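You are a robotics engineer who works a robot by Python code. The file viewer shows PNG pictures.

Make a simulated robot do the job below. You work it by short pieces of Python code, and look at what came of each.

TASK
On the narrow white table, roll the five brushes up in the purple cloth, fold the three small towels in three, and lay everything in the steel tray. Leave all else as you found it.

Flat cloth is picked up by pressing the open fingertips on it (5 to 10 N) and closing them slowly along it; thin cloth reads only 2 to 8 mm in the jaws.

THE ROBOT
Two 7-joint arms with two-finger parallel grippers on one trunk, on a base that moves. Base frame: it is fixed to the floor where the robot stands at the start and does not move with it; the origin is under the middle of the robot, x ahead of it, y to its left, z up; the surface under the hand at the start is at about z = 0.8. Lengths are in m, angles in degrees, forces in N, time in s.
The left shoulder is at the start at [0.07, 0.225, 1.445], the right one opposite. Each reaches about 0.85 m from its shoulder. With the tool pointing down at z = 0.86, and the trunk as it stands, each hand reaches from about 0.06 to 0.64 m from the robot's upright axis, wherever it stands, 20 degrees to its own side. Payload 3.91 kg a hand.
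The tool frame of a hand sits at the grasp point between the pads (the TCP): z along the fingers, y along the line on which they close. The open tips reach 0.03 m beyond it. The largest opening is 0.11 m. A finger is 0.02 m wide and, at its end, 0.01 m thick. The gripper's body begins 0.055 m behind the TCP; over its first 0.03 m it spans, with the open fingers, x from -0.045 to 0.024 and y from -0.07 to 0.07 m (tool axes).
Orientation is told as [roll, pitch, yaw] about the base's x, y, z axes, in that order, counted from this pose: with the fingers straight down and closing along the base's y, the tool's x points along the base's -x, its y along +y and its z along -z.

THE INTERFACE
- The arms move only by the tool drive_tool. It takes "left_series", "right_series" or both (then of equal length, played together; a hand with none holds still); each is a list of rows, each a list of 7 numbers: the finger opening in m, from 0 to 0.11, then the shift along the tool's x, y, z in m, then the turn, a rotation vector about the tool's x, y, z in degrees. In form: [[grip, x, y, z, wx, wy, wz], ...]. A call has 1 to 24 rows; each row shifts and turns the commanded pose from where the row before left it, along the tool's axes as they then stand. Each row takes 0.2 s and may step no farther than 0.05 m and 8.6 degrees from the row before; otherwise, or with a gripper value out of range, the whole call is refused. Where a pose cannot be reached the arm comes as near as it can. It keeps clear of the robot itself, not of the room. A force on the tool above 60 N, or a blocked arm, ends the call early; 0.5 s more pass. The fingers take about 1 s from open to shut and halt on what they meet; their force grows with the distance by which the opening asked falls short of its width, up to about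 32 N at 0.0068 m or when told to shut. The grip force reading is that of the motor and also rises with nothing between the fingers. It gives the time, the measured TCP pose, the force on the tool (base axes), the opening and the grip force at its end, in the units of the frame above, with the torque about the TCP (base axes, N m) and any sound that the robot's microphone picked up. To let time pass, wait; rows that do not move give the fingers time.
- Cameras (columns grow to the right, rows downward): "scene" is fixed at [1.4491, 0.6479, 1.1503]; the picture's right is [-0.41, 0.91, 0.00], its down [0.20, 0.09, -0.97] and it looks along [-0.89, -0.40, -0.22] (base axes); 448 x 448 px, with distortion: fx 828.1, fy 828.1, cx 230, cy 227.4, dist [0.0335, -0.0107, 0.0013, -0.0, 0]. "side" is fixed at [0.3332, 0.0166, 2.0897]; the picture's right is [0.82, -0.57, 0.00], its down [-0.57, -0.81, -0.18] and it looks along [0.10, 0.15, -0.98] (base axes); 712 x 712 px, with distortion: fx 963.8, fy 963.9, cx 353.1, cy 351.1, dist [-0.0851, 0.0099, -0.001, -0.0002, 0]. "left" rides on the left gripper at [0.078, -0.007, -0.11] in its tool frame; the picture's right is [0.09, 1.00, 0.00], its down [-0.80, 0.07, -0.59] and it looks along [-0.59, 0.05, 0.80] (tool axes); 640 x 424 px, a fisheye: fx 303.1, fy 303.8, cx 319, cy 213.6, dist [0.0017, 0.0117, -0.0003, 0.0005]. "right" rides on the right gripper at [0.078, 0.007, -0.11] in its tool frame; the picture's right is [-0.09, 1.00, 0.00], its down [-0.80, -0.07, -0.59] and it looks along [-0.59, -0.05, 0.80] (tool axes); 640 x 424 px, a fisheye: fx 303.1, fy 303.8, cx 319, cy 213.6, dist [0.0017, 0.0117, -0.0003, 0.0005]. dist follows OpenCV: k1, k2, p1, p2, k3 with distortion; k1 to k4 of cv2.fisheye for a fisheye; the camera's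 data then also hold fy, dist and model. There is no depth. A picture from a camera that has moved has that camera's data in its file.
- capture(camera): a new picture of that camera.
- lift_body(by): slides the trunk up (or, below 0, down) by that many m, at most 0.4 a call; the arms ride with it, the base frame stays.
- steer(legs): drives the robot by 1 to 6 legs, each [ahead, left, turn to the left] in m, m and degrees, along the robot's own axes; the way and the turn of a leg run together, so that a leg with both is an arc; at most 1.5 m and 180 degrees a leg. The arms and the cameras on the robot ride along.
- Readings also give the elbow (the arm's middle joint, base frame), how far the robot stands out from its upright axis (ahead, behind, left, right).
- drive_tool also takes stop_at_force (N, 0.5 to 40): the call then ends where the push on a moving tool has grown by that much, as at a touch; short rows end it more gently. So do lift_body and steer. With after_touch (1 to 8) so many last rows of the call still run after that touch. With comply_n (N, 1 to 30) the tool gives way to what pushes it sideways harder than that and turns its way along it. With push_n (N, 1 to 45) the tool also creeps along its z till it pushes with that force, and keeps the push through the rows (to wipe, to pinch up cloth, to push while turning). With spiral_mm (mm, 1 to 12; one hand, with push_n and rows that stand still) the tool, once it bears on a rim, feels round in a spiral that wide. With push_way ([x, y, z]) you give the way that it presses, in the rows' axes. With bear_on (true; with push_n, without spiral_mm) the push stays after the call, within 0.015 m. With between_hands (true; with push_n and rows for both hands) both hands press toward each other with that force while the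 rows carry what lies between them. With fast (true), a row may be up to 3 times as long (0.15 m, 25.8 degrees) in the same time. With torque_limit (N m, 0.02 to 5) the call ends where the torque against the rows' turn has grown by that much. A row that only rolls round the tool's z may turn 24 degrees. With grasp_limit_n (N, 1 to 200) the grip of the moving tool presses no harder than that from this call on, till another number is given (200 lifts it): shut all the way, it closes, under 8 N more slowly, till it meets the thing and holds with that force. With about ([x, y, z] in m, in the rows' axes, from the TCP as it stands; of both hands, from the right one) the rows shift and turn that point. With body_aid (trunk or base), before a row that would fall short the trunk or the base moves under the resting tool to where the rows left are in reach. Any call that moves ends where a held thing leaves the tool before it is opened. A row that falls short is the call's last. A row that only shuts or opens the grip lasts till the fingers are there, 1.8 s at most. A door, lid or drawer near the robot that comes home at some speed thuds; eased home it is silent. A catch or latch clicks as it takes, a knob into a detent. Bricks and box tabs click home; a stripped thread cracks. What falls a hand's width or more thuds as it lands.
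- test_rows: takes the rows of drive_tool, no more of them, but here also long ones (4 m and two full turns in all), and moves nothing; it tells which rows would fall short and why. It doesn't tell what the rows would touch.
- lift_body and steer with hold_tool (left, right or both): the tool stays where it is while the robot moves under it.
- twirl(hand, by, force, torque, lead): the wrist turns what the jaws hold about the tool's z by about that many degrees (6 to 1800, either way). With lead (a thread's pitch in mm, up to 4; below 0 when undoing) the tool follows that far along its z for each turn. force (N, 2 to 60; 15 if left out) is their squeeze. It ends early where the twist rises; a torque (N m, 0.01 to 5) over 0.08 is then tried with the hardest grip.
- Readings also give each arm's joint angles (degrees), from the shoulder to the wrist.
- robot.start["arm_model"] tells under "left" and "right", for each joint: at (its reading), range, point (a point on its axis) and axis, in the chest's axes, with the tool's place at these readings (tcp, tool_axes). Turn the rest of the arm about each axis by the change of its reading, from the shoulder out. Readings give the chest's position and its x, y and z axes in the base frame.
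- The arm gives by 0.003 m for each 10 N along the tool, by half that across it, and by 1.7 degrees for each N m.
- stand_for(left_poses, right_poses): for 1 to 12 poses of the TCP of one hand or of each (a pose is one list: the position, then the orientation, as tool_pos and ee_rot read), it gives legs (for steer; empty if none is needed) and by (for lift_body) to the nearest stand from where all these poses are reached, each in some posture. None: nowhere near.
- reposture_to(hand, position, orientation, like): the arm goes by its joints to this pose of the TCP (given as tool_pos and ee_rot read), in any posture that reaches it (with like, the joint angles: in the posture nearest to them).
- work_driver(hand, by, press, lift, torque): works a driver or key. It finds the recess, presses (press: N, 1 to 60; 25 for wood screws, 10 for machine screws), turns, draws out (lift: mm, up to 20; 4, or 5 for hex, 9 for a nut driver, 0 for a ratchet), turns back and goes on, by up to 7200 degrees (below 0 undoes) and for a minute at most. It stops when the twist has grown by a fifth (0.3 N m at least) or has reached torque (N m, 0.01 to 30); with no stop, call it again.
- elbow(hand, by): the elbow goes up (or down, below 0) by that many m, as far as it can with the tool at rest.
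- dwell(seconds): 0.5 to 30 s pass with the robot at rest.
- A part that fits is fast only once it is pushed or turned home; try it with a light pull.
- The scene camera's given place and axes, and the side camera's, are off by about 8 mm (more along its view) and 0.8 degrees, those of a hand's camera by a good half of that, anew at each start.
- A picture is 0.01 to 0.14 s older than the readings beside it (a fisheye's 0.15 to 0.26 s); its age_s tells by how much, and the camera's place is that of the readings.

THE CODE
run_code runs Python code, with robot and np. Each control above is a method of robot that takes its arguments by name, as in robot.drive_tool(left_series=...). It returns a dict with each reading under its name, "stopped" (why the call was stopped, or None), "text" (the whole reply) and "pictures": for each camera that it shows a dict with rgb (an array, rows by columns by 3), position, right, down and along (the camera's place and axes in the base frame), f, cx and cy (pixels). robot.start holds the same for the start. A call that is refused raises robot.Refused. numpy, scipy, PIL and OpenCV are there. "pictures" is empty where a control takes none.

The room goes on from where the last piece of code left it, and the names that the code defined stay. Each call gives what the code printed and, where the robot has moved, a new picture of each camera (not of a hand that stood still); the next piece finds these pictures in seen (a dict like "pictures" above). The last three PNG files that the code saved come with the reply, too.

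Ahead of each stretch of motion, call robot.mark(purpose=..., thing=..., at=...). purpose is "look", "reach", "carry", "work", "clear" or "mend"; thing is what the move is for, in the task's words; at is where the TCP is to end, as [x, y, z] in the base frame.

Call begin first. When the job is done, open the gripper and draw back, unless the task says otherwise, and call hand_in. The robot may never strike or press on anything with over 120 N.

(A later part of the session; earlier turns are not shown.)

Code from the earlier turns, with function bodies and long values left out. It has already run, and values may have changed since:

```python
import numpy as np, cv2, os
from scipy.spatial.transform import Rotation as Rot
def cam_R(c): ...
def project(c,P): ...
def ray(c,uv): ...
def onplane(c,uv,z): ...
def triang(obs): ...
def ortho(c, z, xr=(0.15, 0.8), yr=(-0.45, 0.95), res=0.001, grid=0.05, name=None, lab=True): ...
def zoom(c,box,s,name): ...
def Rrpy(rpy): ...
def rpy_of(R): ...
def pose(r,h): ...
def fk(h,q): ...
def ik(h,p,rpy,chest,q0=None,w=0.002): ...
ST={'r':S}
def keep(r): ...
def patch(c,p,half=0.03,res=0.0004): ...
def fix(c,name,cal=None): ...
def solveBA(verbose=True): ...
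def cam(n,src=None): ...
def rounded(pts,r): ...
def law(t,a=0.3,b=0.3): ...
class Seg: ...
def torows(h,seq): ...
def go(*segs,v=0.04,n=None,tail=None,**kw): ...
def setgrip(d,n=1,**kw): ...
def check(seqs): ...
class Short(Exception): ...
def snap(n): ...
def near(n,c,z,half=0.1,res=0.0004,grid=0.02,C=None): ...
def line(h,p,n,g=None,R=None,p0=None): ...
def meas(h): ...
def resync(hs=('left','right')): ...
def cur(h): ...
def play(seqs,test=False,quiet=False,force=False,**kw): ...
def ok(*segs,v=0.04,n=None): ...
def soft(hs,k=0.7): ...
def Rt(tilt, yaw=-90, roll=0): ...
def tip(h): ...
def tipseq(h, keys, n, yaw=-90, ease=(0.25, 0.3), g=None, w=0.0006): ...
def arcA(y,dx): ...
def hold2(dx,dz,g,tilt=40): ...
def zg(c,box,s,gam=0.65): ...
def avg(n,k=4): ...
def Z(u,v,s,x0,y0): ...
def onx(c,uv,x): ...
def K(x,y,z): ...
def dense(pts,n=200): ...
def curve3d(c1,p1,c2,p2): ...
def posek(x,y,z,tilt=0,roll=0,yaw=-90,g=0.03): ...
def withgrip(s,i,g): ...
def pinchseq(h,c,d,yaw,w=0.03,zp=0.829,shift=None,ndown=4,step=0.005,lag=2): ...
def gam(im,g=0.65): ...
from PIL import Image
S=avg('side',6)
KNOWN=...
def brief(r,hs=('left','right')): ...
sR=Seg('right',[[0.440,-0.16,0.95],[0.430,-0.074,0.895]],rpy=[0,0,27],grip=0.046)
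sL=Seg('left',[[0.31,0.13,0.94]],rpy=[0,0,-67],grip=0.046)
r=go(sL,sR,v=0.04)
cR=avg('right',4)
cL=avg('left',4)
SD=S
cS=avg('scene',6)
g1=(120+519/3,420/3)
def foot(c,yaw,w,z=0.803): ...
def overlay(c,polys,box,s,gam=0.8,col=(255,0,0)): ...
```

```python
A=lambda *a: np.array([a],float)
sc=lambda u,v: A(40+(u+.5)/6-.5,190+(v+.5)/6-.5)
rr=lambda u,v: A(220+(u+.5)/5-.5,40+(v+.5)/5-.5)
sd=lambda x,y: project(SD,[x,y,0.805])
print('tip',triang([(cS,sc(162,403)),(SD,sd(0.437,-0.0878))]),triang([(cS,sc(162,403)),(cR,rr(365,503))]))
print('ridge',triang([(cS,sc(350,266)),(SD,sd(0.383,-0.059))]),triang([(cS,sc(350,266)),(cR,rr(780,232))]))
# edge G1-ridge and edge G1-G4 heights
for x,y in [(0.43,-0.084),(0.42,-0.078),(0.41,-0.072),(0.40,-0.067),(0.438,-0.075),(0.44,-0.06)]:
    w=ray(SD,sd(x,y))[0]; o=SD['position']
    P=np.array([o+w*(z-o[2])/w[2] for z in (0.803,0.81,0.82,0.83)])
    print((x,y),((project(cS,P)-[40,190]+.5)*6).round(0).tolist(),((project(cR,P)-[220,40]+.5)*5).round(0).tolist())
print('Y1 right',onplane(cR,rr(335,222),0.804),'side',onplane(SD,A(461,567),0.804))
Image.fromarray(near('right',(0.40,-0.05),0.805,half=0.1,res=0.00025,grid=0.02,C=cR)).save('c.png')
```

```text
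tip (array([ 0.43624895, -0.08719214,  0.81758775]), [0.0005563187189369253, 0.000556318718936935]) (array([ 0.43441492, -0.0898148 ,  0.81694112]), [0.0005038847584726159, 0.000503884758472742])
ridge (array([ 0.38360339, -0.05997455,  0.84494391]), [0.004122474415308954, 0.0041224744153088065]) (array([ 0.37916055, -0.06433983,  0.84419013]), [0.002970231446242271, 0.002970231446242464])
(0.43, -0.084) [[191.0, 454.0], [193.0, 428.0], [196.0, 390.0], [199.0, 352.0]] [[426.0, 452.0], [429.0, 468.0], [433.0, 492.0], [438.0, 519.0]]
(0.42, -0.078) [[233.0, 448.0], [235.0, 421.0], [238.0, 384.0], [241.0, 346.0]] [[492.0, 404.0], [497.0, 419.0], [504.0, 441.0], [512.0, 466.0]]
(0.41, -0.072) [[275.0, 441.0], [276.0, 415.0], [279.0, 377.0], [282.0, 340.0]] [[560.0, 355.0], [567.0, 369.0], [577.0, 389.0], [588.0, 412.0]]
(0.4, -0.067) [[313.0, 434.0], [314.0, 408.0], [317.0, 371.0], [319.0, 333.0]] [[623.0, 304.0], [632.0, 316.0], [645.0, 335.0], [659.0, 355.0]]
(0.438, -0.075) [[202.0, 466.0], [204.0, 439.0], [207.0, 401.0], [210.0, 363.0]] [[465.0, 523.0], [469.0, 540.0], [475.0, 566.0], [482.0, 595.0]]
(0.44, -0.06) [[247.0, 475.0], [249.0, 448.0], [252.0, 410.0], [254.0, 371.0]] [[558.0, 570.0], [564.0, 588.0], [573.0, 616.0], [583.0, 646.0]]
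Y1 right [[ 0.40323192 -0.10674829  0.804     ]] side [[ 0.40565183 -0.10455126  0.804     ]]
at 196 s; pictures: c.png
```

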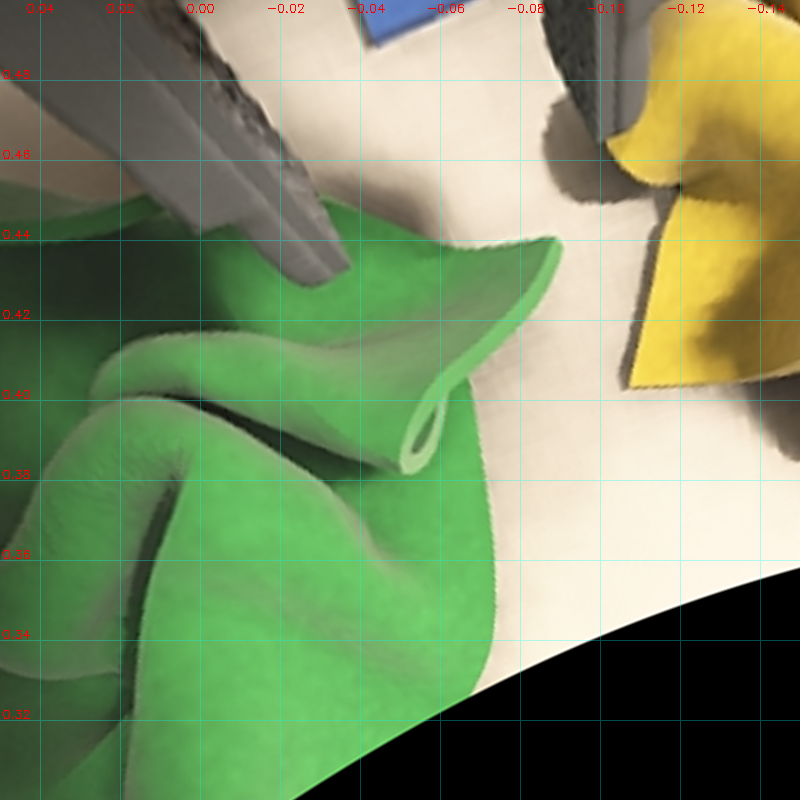

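```python
robot.mark(purpose='reach',thing='green towel corner',at=[0.424,-0.055,0.831])
yaw=24; d=np.array([-np.sin(np.radians(yaw)),np.cos(np.radians(yaw))])
sq=pinchseq('right',[0.4325,-0.0725],d,yaw,w=0.043,zp=0.831,shift=0.017,ndown=5,step=0.005)
r=play({'right':sq},grasp_limit_n=24)
cR=avg('right',3)
Image.fromarray(zg(cR,(180,30,480,260),4,0.8)).save('a.png')
Image.fromarray(zg(avg('scene',4),(20,170,220,300),5,0.8)).save('b.png')
```

```text
R [ 0.4271 -0.0571  0.834 ] [0.1, -0.3, 24.2] F [2.0, -2.6, 7.8] w 0.0024 gf 27.8 q [  8  -1 -30  67 -10 -74  17]
 t 200.1 stopped None base [0.0104, -0.0314, 0.4] chest z 1.4351
   miss right [ 1.5 -0.1  3. ]
at 200 s; pictures: scene, right, side, a.png, b.png
```

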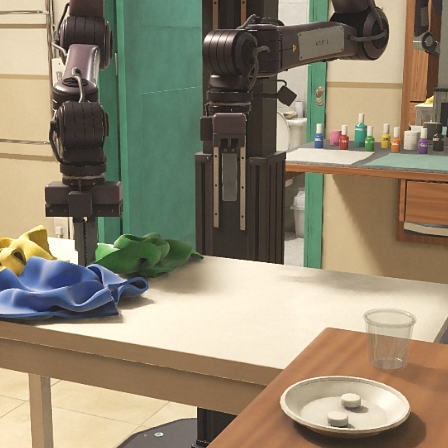

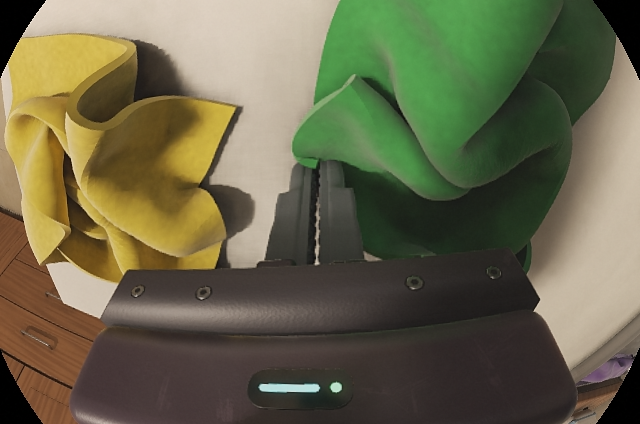

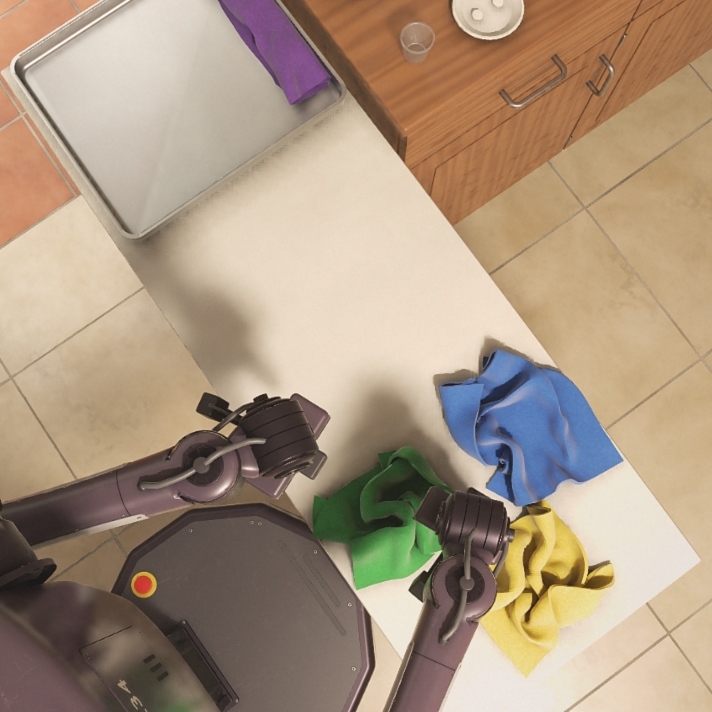

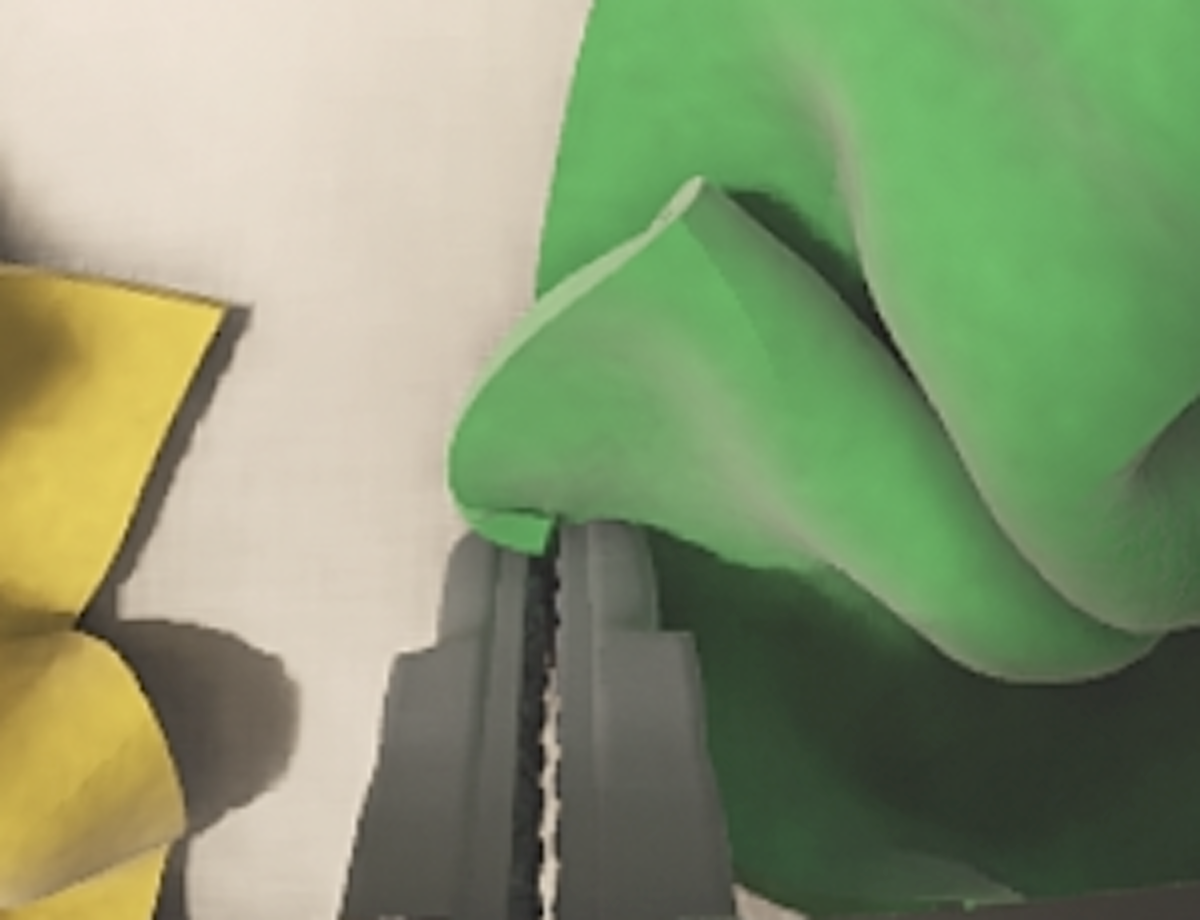

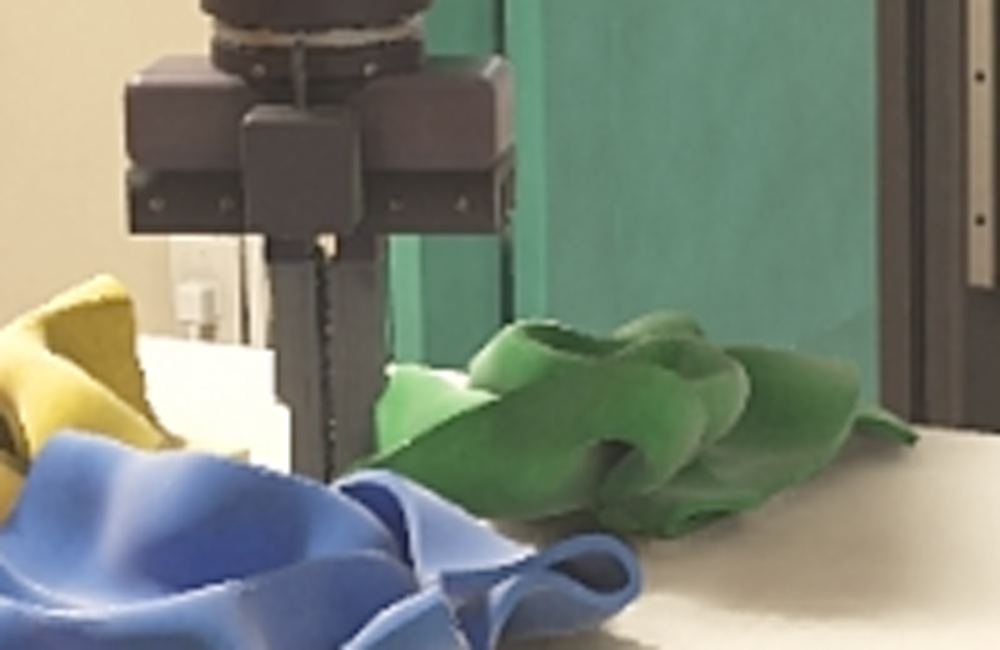

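```python
robot.mark(purpose='reach',thing='green towel second corner',at=[0.294,-0.04,0.885])
soft(['right'])
sR=Seg('right',[[0.435,-0.058,0.862],[0.472,-0.068,0.885]],rpy=[0,0,35],r=0.03)
sL=Seg('left',[[0.295,0.02,0.92],[0.292,-0.04,0.885]],rpy=[0,0,-67],grip=0.046)
print(ok(sL,sR,v=0.03))
r=go(sL,sR,v=0.03)
cR=avg('right',3); cL=avg('left',4)
Image.fromarray(zg(cR,(120,0,520,280),3,0.8)).save('a.png')
Image.fromarray(zg(cL,(120,0,520,280),3,0.8)).save('b.png')
```

```text
(True, 8, 'every row is in reach')
L [ 0.2913 -0.0394  0.8846] [0.0, 0.1, -67.0] F [-0.1, 0.0, -1.9] w 0.046 gf 0.0 q [ -8   7 -49  94  13 -83 -31]
R [ 0.4707 -0.0679  0.8831] [0.2, 0.1, 35.1] F [0.0, -0.7, 1.6] w 0.0023 gf 28.0 q [ 12  -2 -24  70 -19 -81   9]
 t 202.2 stopped None base [0.0104, -0.0314, 0.4] chest z 1.4351
   miss left [-0.7  0.6 -0.4]
   miss right [-1.3  0.1 -1.9]
at 202 s; pictures: scene, right, left, side, a.png, b.png
```

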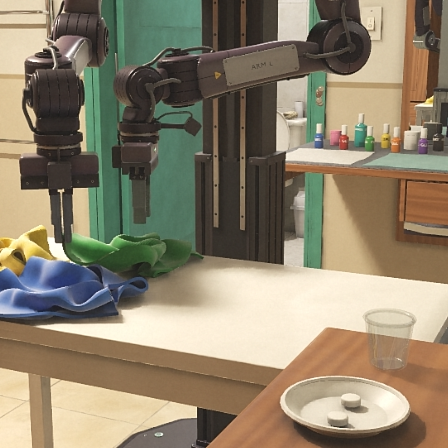

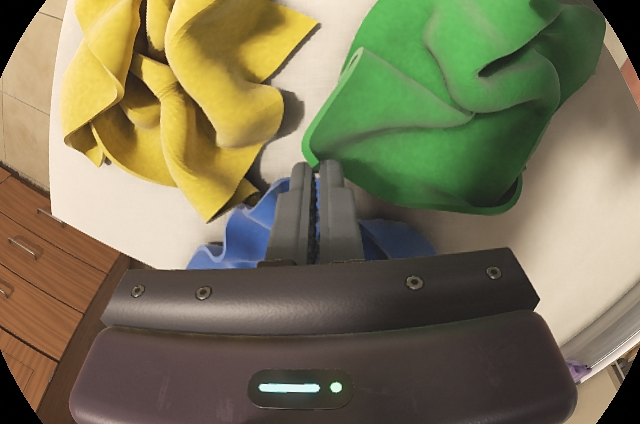

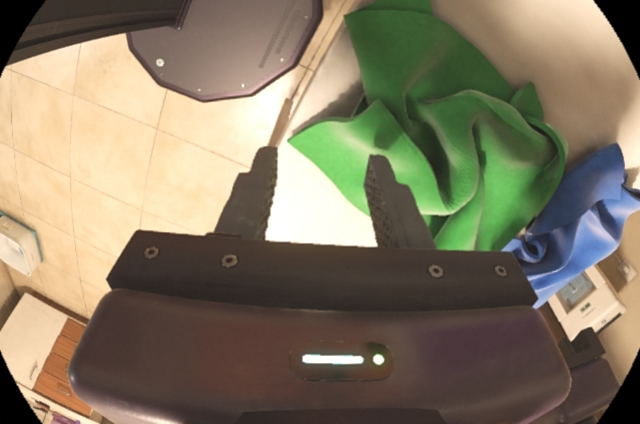

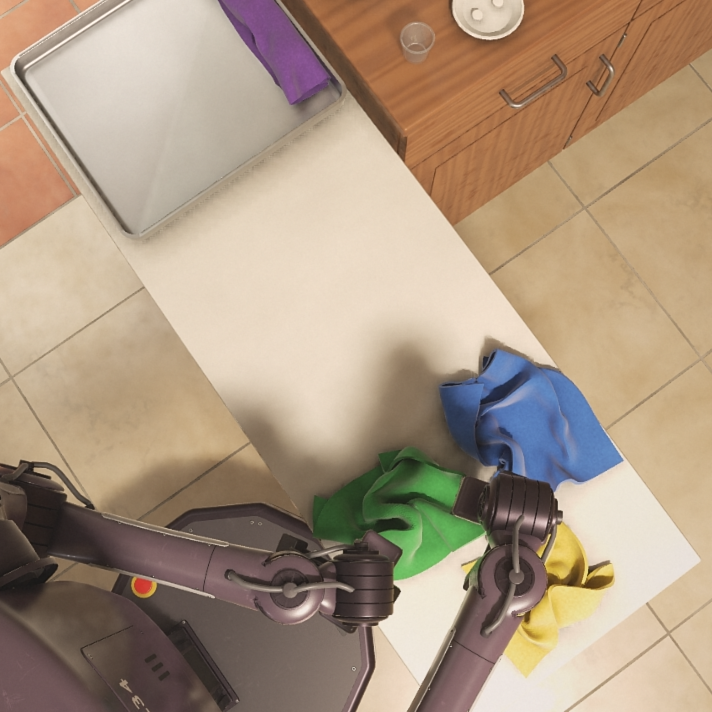

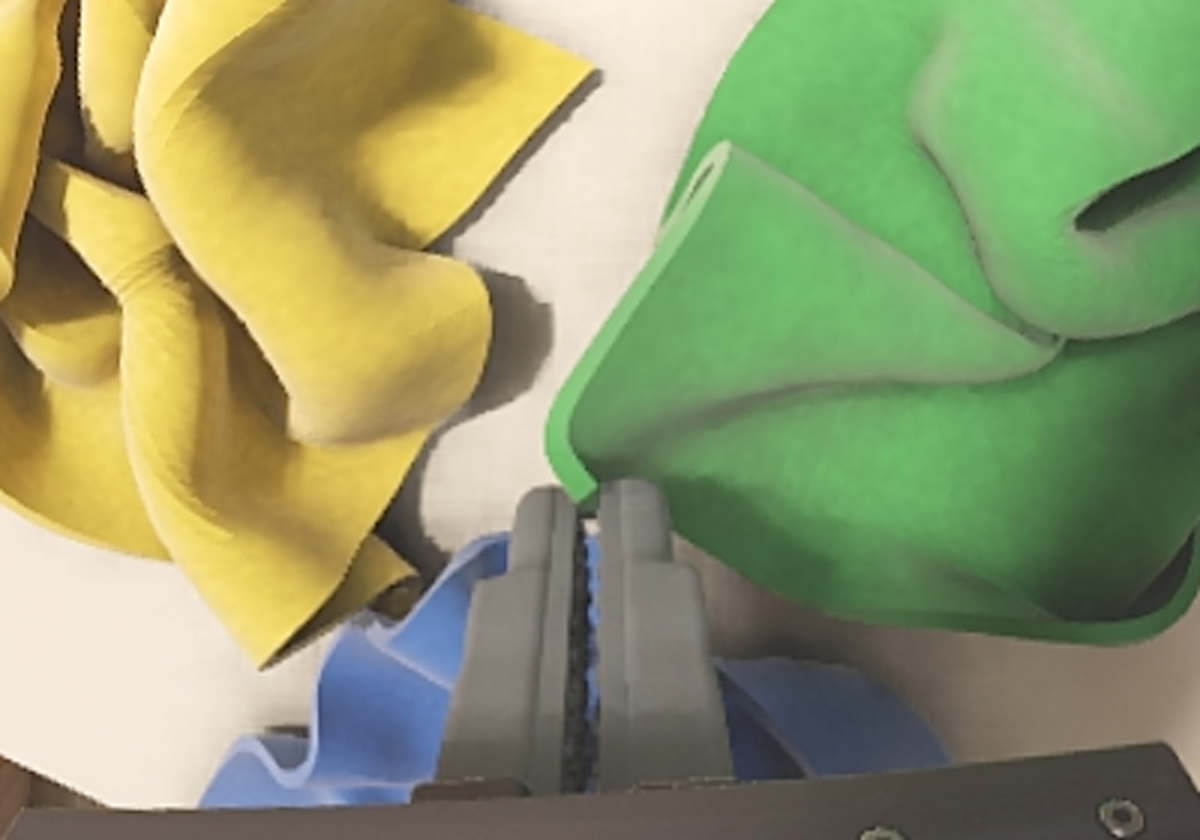

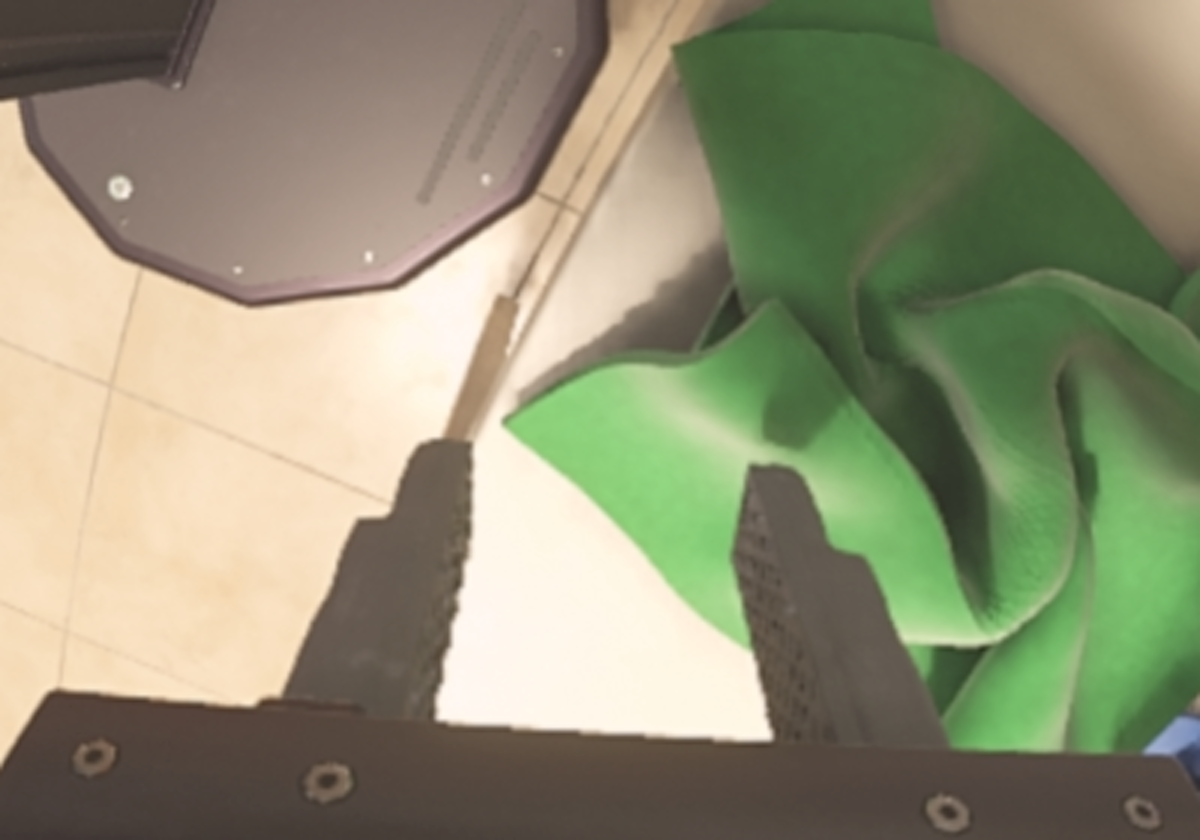

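```python
g2=A(120+(503+.5)/3-.5,(420+.5)/3-.5)
print(onplane(cL,g2,0.804),onplane(SD,A(357,589),0.804),triang([(cL,g2),(SD,A(357,589))]))
a=near('left',(0.31,-0.03),0.804,half=0.06,res=0.0002,grid=0.02,C=cL); b=near('side',(0.31,-0.03),0.804,half=0.06,res=0.0002,grid=0.02,C=SD)
Image.fromarray(np.hstack([a,b])).save('c.png')
Image.fromarray(overlay(cL,foot([0.2955,-0.0425],-67,0.046),np.array((220,50,460,230)),5,gam=1.3)).save('a.png')
```

```text
[[ 0.27339521 -0.05502078  0.804     ]] [[ 0.2789082  -0.04978181  0.804     ]] (array([ 0.27591648, -0.050737  ,  0.81084699]), [0.0035319545033583263, 0.0035319545033583063])
at 202 s; pictures: c.png, a.png
```

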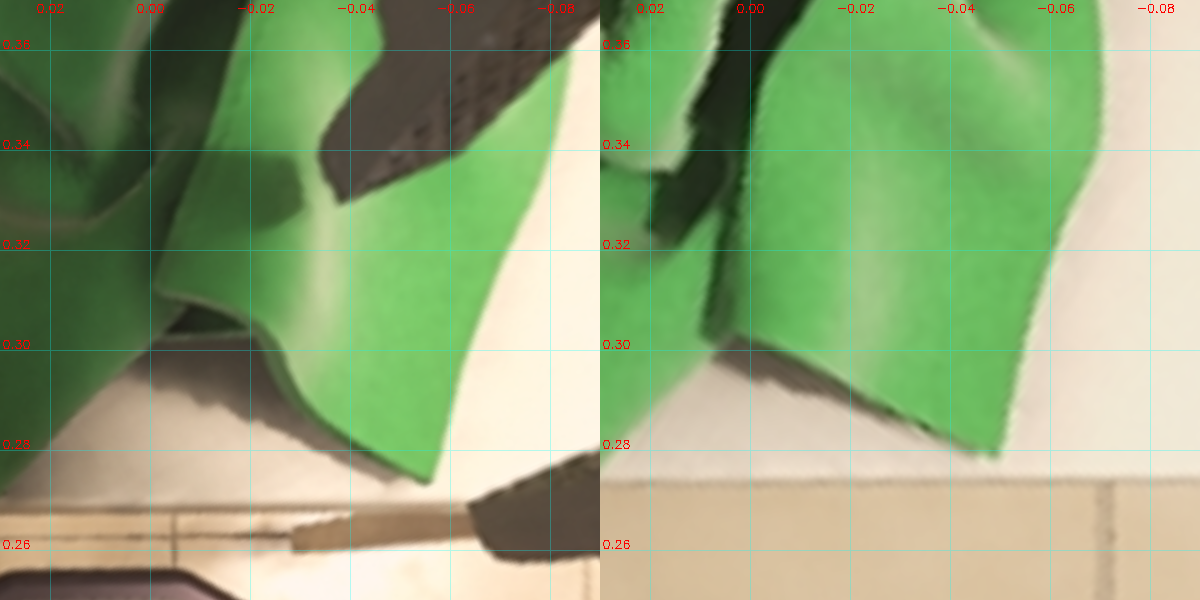

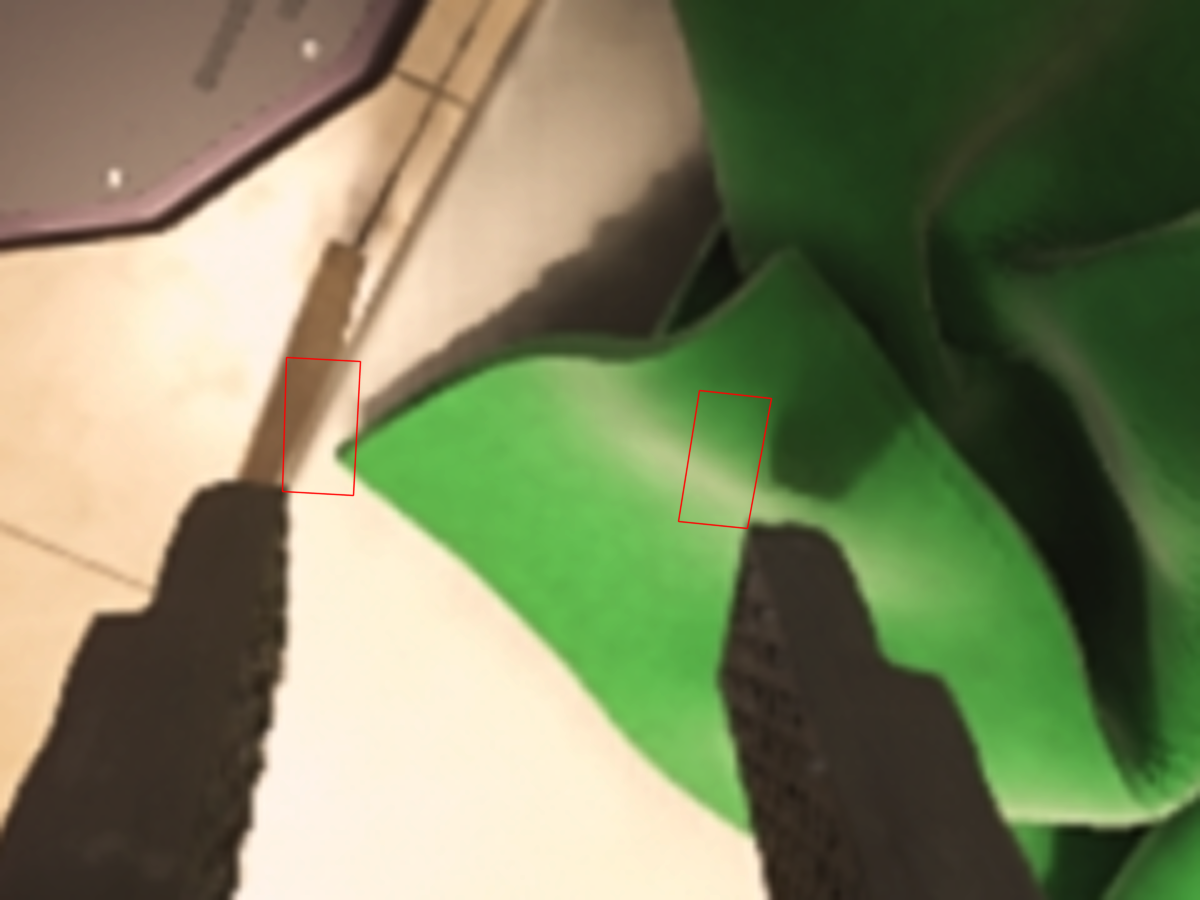

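```python
def leanR(yaw,d,lam):
    ax=np.cross(np.r_[d,0],[0,0,1.])   # turning about it raises the finger on the d side
    return Rot.from_rotvec(ax*np.radians(lam)).as_matrix()@Rrpy([0,0,yaw])
def pinch2(h,pin,d,yaw,w=0.042,zt=0.801,lam=3,ndown=5,step=0.005,lag=2,drag=0.0,wend=0.004):
    # pin: xy of the inner pad's face, which stays; zt: commanded height of its tip
    d=np.array(d,float); R=leanR(yaw,d,lam); yd=R[:,1]*np.sign(R[:2,1]@d); p0,e0=cur(h); R0_=Rrpy(e0)
    rv=Rot.from_matrix(R@R0_.T).as_rotvec()
    T=lambda ww,s=0: np.r_[np.array(pin)-d*drag*s,zt]-yd*ww/2-0.03*R[:,2]
    out=[]
    for i in range(ndown):
        u=law((i+1)/ndown,0.2,0.7); u2=min(1,u*1.3); q=p0+(T(w)-p0)*[u2,u2,u]
        out.append((q,Rot.from_rotvec(rv*u2).as_matrix()@R0_,w))
    k=int(np.ceil((w-0.012)/step)); gs=[w-(w-0.012)*(i+1)/k for i in range(k)]+[0.0]*(2+lag); m=len(gs)-lag
    for i,g in enumerate(gs):
        s=max(0,i+1-lag)/m; out.append((T(w-(w-wend)*s,s),R,g))
    return out
yaw=-75; d=np.array([-np.sin(np.radians(yaw)),np.cos(np.radians(yaw))])
print(leanR(yaw,d,3)[:,1],d)
pin=np.array([0.2745,-0.0535])+0.036*d
robot.mark(purpose='reach',thing='green towel second corner',at=[*pin,0.831])
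sq=pinch2('left',pin,d,yaw,w=0.042,zt=0.801,lam=3)
r=play({'left':sq},grasp_limit_n=24)
cL=avg('left',3)
Image.fromarray(zg(cL,(180,30,480,260),4,1.0)).save('a.png')
Image.fromarray(zg(avg('scene',4),(20,170,220,300),5,0.8)).save('b.png')
```

```text
[0.96460206 0.25846434 0.05233596] [0.96592583 0.25881905]
L [ 0.3054 -0.0463  0.8353] [3.2, -0.1, -75.2] F [-3.2, -0.1, 9.9] w 0.0039 gf 29.5 q [ -5   5 -50  82  12 -74 -37]
 t 205.9 stopped None base [0.0104, -0.0314, 0.4] chest z 1.4351
   miss left [-0.4 -1.2  4.4]
at 206 s; pictures: scene, left, side, a.png, b.png
```

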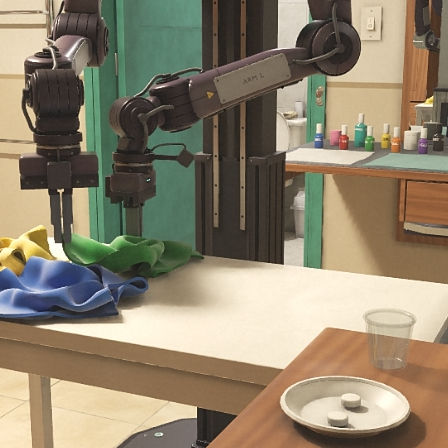

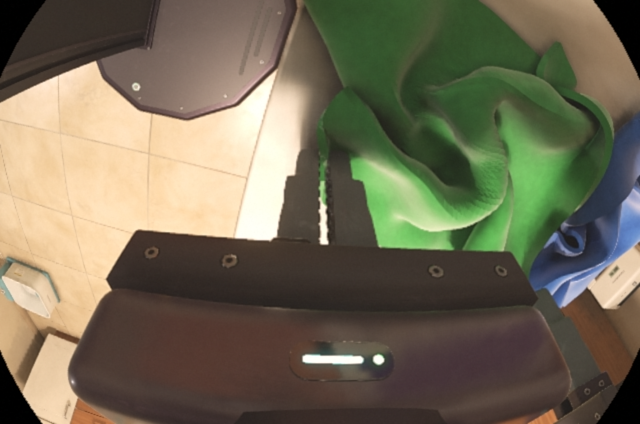

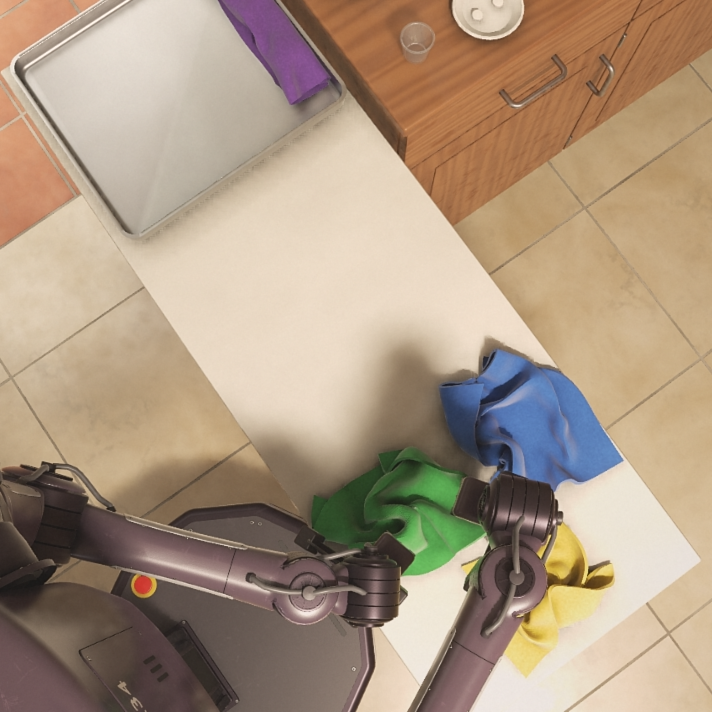

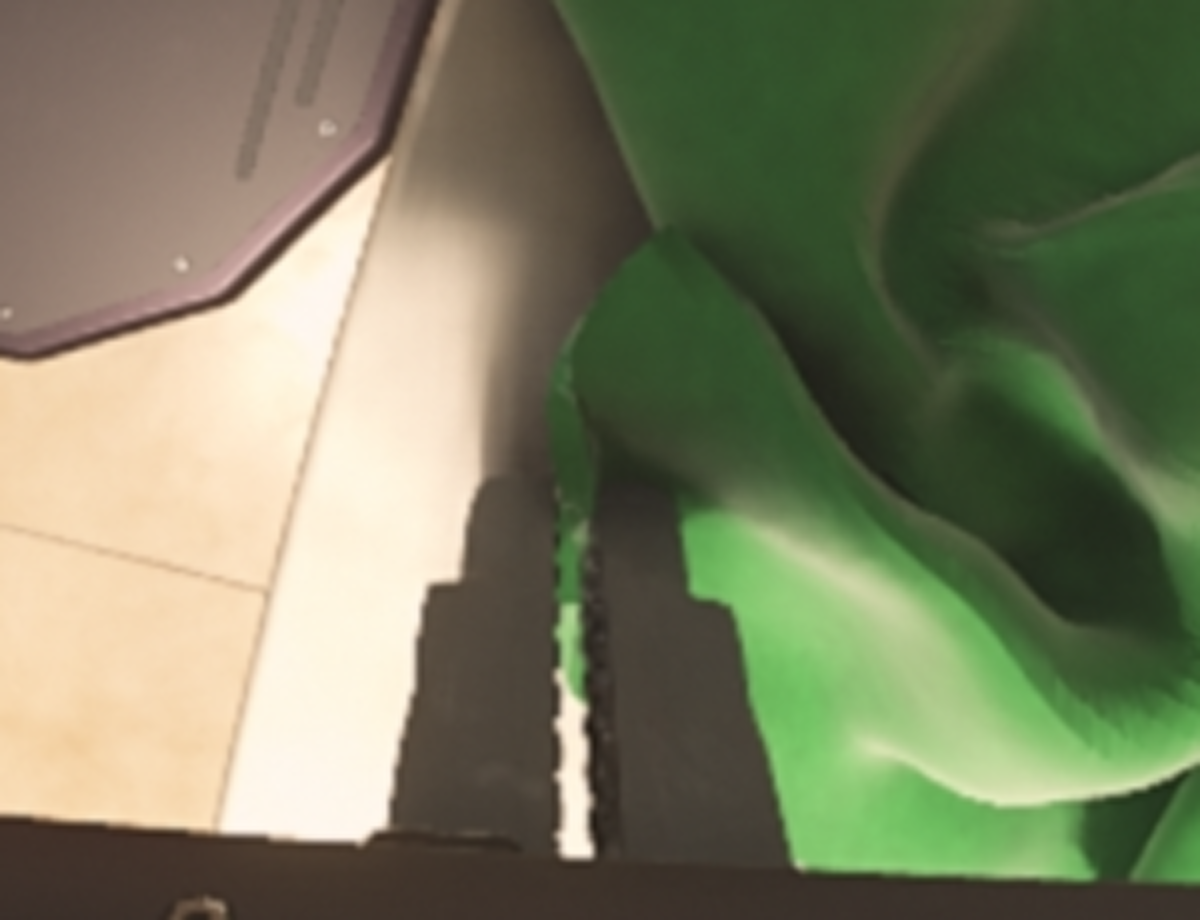

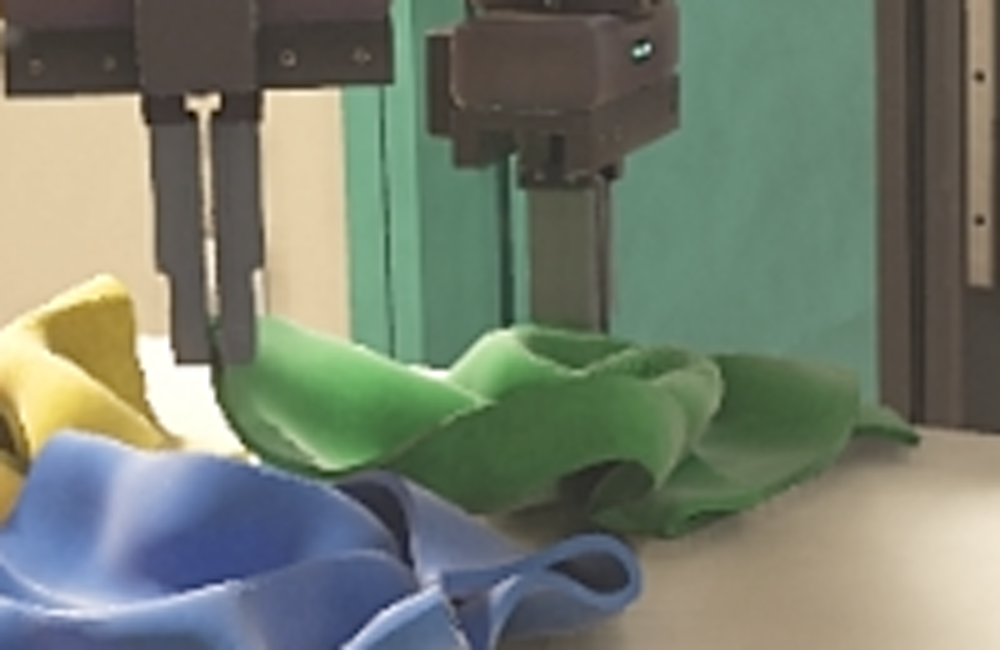

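```python
robot.mark(purpose='carry',thing='green towel',at=[0.42,0.035,1.11])
soft(['left'])
sR=Seg('right',[[0.46,-0.06,0.98],[0.42,-0.06,1.11]],rpy=Rt(25,-40),rot=(0.25,1),r=0.06)
sL=Seg('left',[[0.305,-0.03,0.88],[0.33,0.07,0.98],[0.42,0.13,1.11]],rpy=Rt(25,-95),rot=(0.15,1),r=0.06)
n=17
a,b=sL.seq(n),sR.seq(n)
print([round(float(np.linalg.norm((p[0]+.03*p[1][:,2])-(q[0]+.03*q[1][:,2]))),3) for p,q in zip(a,b)])
print(ok(sL,sR,n=n), sL.need(0.04), sR.need(0.04))
```

```text
[0.174, 0.172, 0.17, 0.167, 0.166, 0.166, 0.168, 0.169, 0.17, 0.17, 0.169, 0.17, 0.174, 0.179, 0.185, 0.189, 0.19]
(True, 17, 'every row is in reach') 12 15
at 206 s; pictures: scene, side
```

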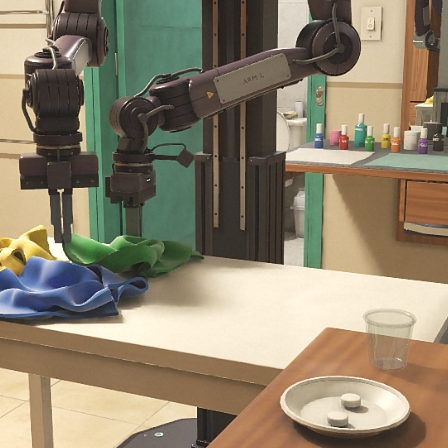

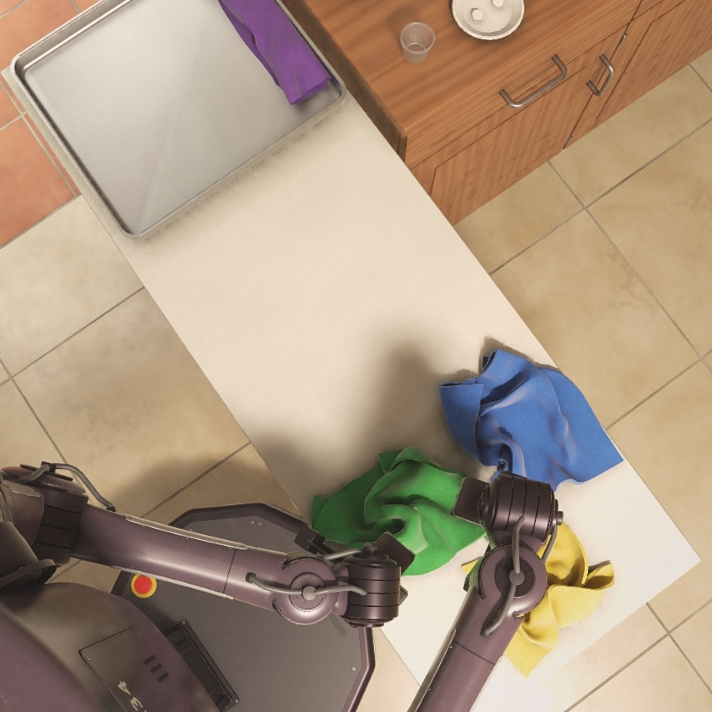

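```python
r=go(sL,sR,n=17)
cS=avg('scene',4)
Image.fromarray(zg(cS,(0,0,300,320),3,0.8)).save('b.png')
```

```text
L [0.4198 0.1319 1.1068] [24.9, 2.2, -94.5] F [-1.2, 0.3, -3.5] w 0.0035 gf 28.2 q [-13  13 -16 132  -2 -92 -74]
R [ 0.4197 -0.0599  1.1084] [16.4, -18.5, -42.9] F [-0.6, -0.4, -1.2] w 0.002 gf 26.2 q [ 11  19 -49 122   8 -99  85]
 t 209.7 stopped None base [0.0104, -0.0314, 0.4] chest z 1.4348
   miss left [-0.2  1.9 -3.2]
   miss right [-0.3  0.1 -1.6]
at 213 s; pictures: scene, right, left, side, b.png
```

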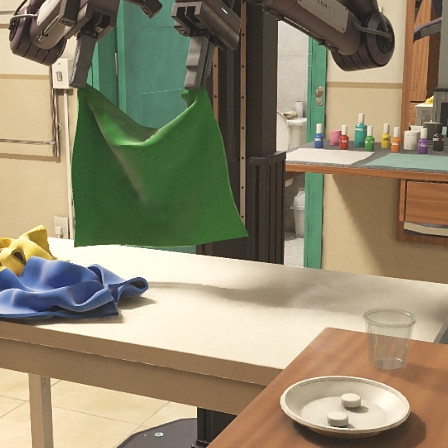

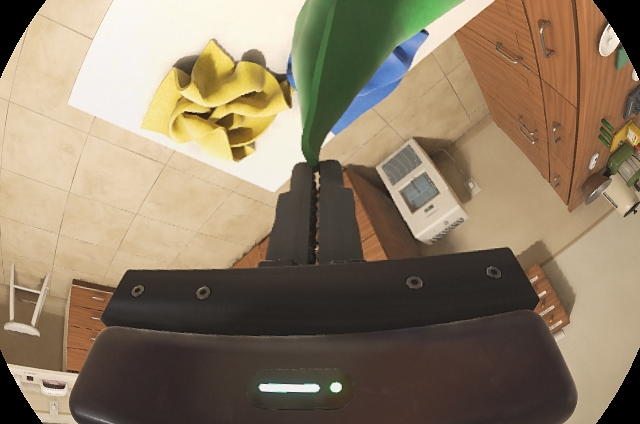

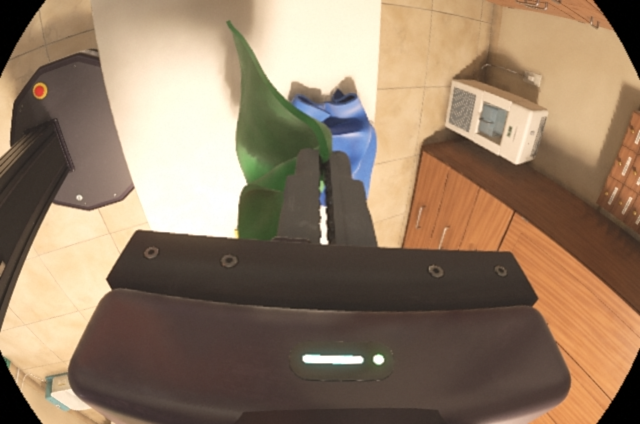

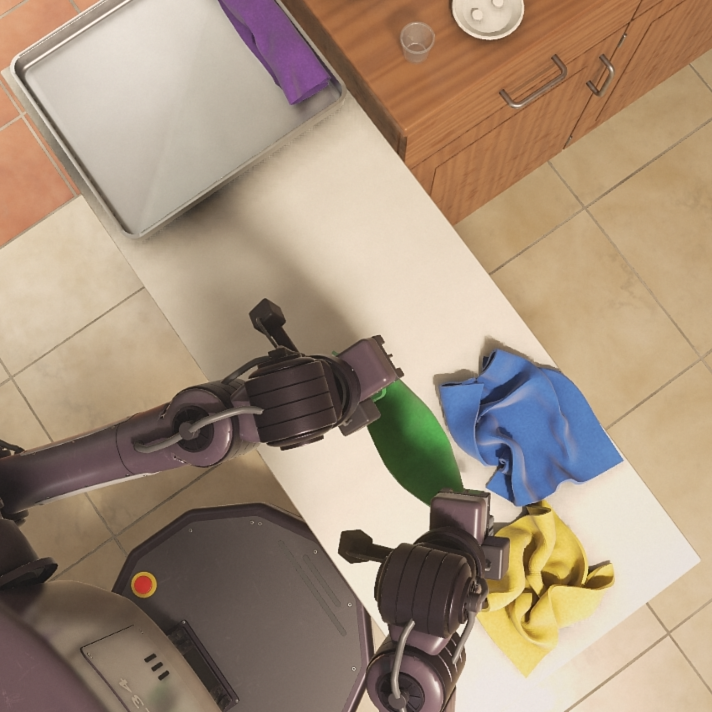

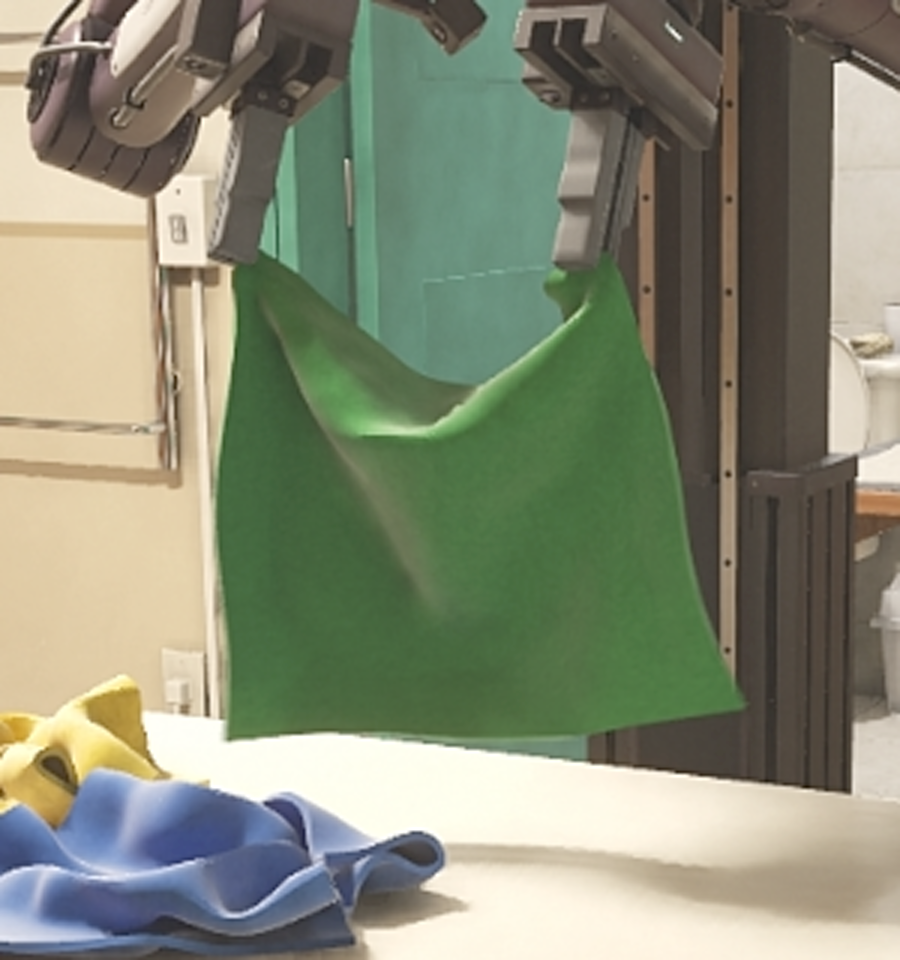

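```python
cL=avg('left',4); cR=avg('right',3); cS=avg('scene',6); cD=avg('side',4)
s3=lambda u,v: A((u+.5)/3-.5,(v+.5)/3-.5)
BL,e=triang([(cS,s3(746,706)),(cL,A(228.5,21))]); print('BL',BL,e)
for x in (0.40,0.42,0.44,0.46):
    BR=onx(cS,s3(226,741),x)[0]; print(x,BR,np.linalg.norm(BR-BL))
print('tips',meas('left')[0]+Rrpy(meas('left')[1])[:,2]*.03,meas('right')[0]+Rrpy(meas('right')[1])[:,2]*.03)
print(onx(cS,s3(232,262),0.433),onx(cS,s3(610,260),0.433))
Image.fromarray(zg(cR,(200,0,480,220),4,0.6)).save('a.png')
Image.fromarray(zg(cL,(160,0,440,260),4,0.7)).save('b.png')
Image.fromarray(zg(cD,(330,340,530,540),5,0.6)).save('c.png')
```

```text
BL [0.42397823 0.20949729 0.881479  ] [0.00013971881262681056, 0.0001397188126268925]
0.4 [ 0.4        -0.09741505  0.82400024] 0.31316760804675625
0.42 [ 0.42       -0.08324315  0.83026956] 0.29721237808319756
0.44 [ 0.44       -0.06907124  0.83653888] 0.2826247320989032
0.46 [ 0.46       -0.05489934  0.8428082 ] 0.26962673319618824
tips [0.43247409 0.13195034 1.07960874] [ 0.43215534 -0.05991142  1.0811078 ]
[[ 0.433      -0.06055251  1.07547115]] [[0.433      0.14350722 1.08335546]]
at 214 s; pictures: a.png, b.png, c.png
```

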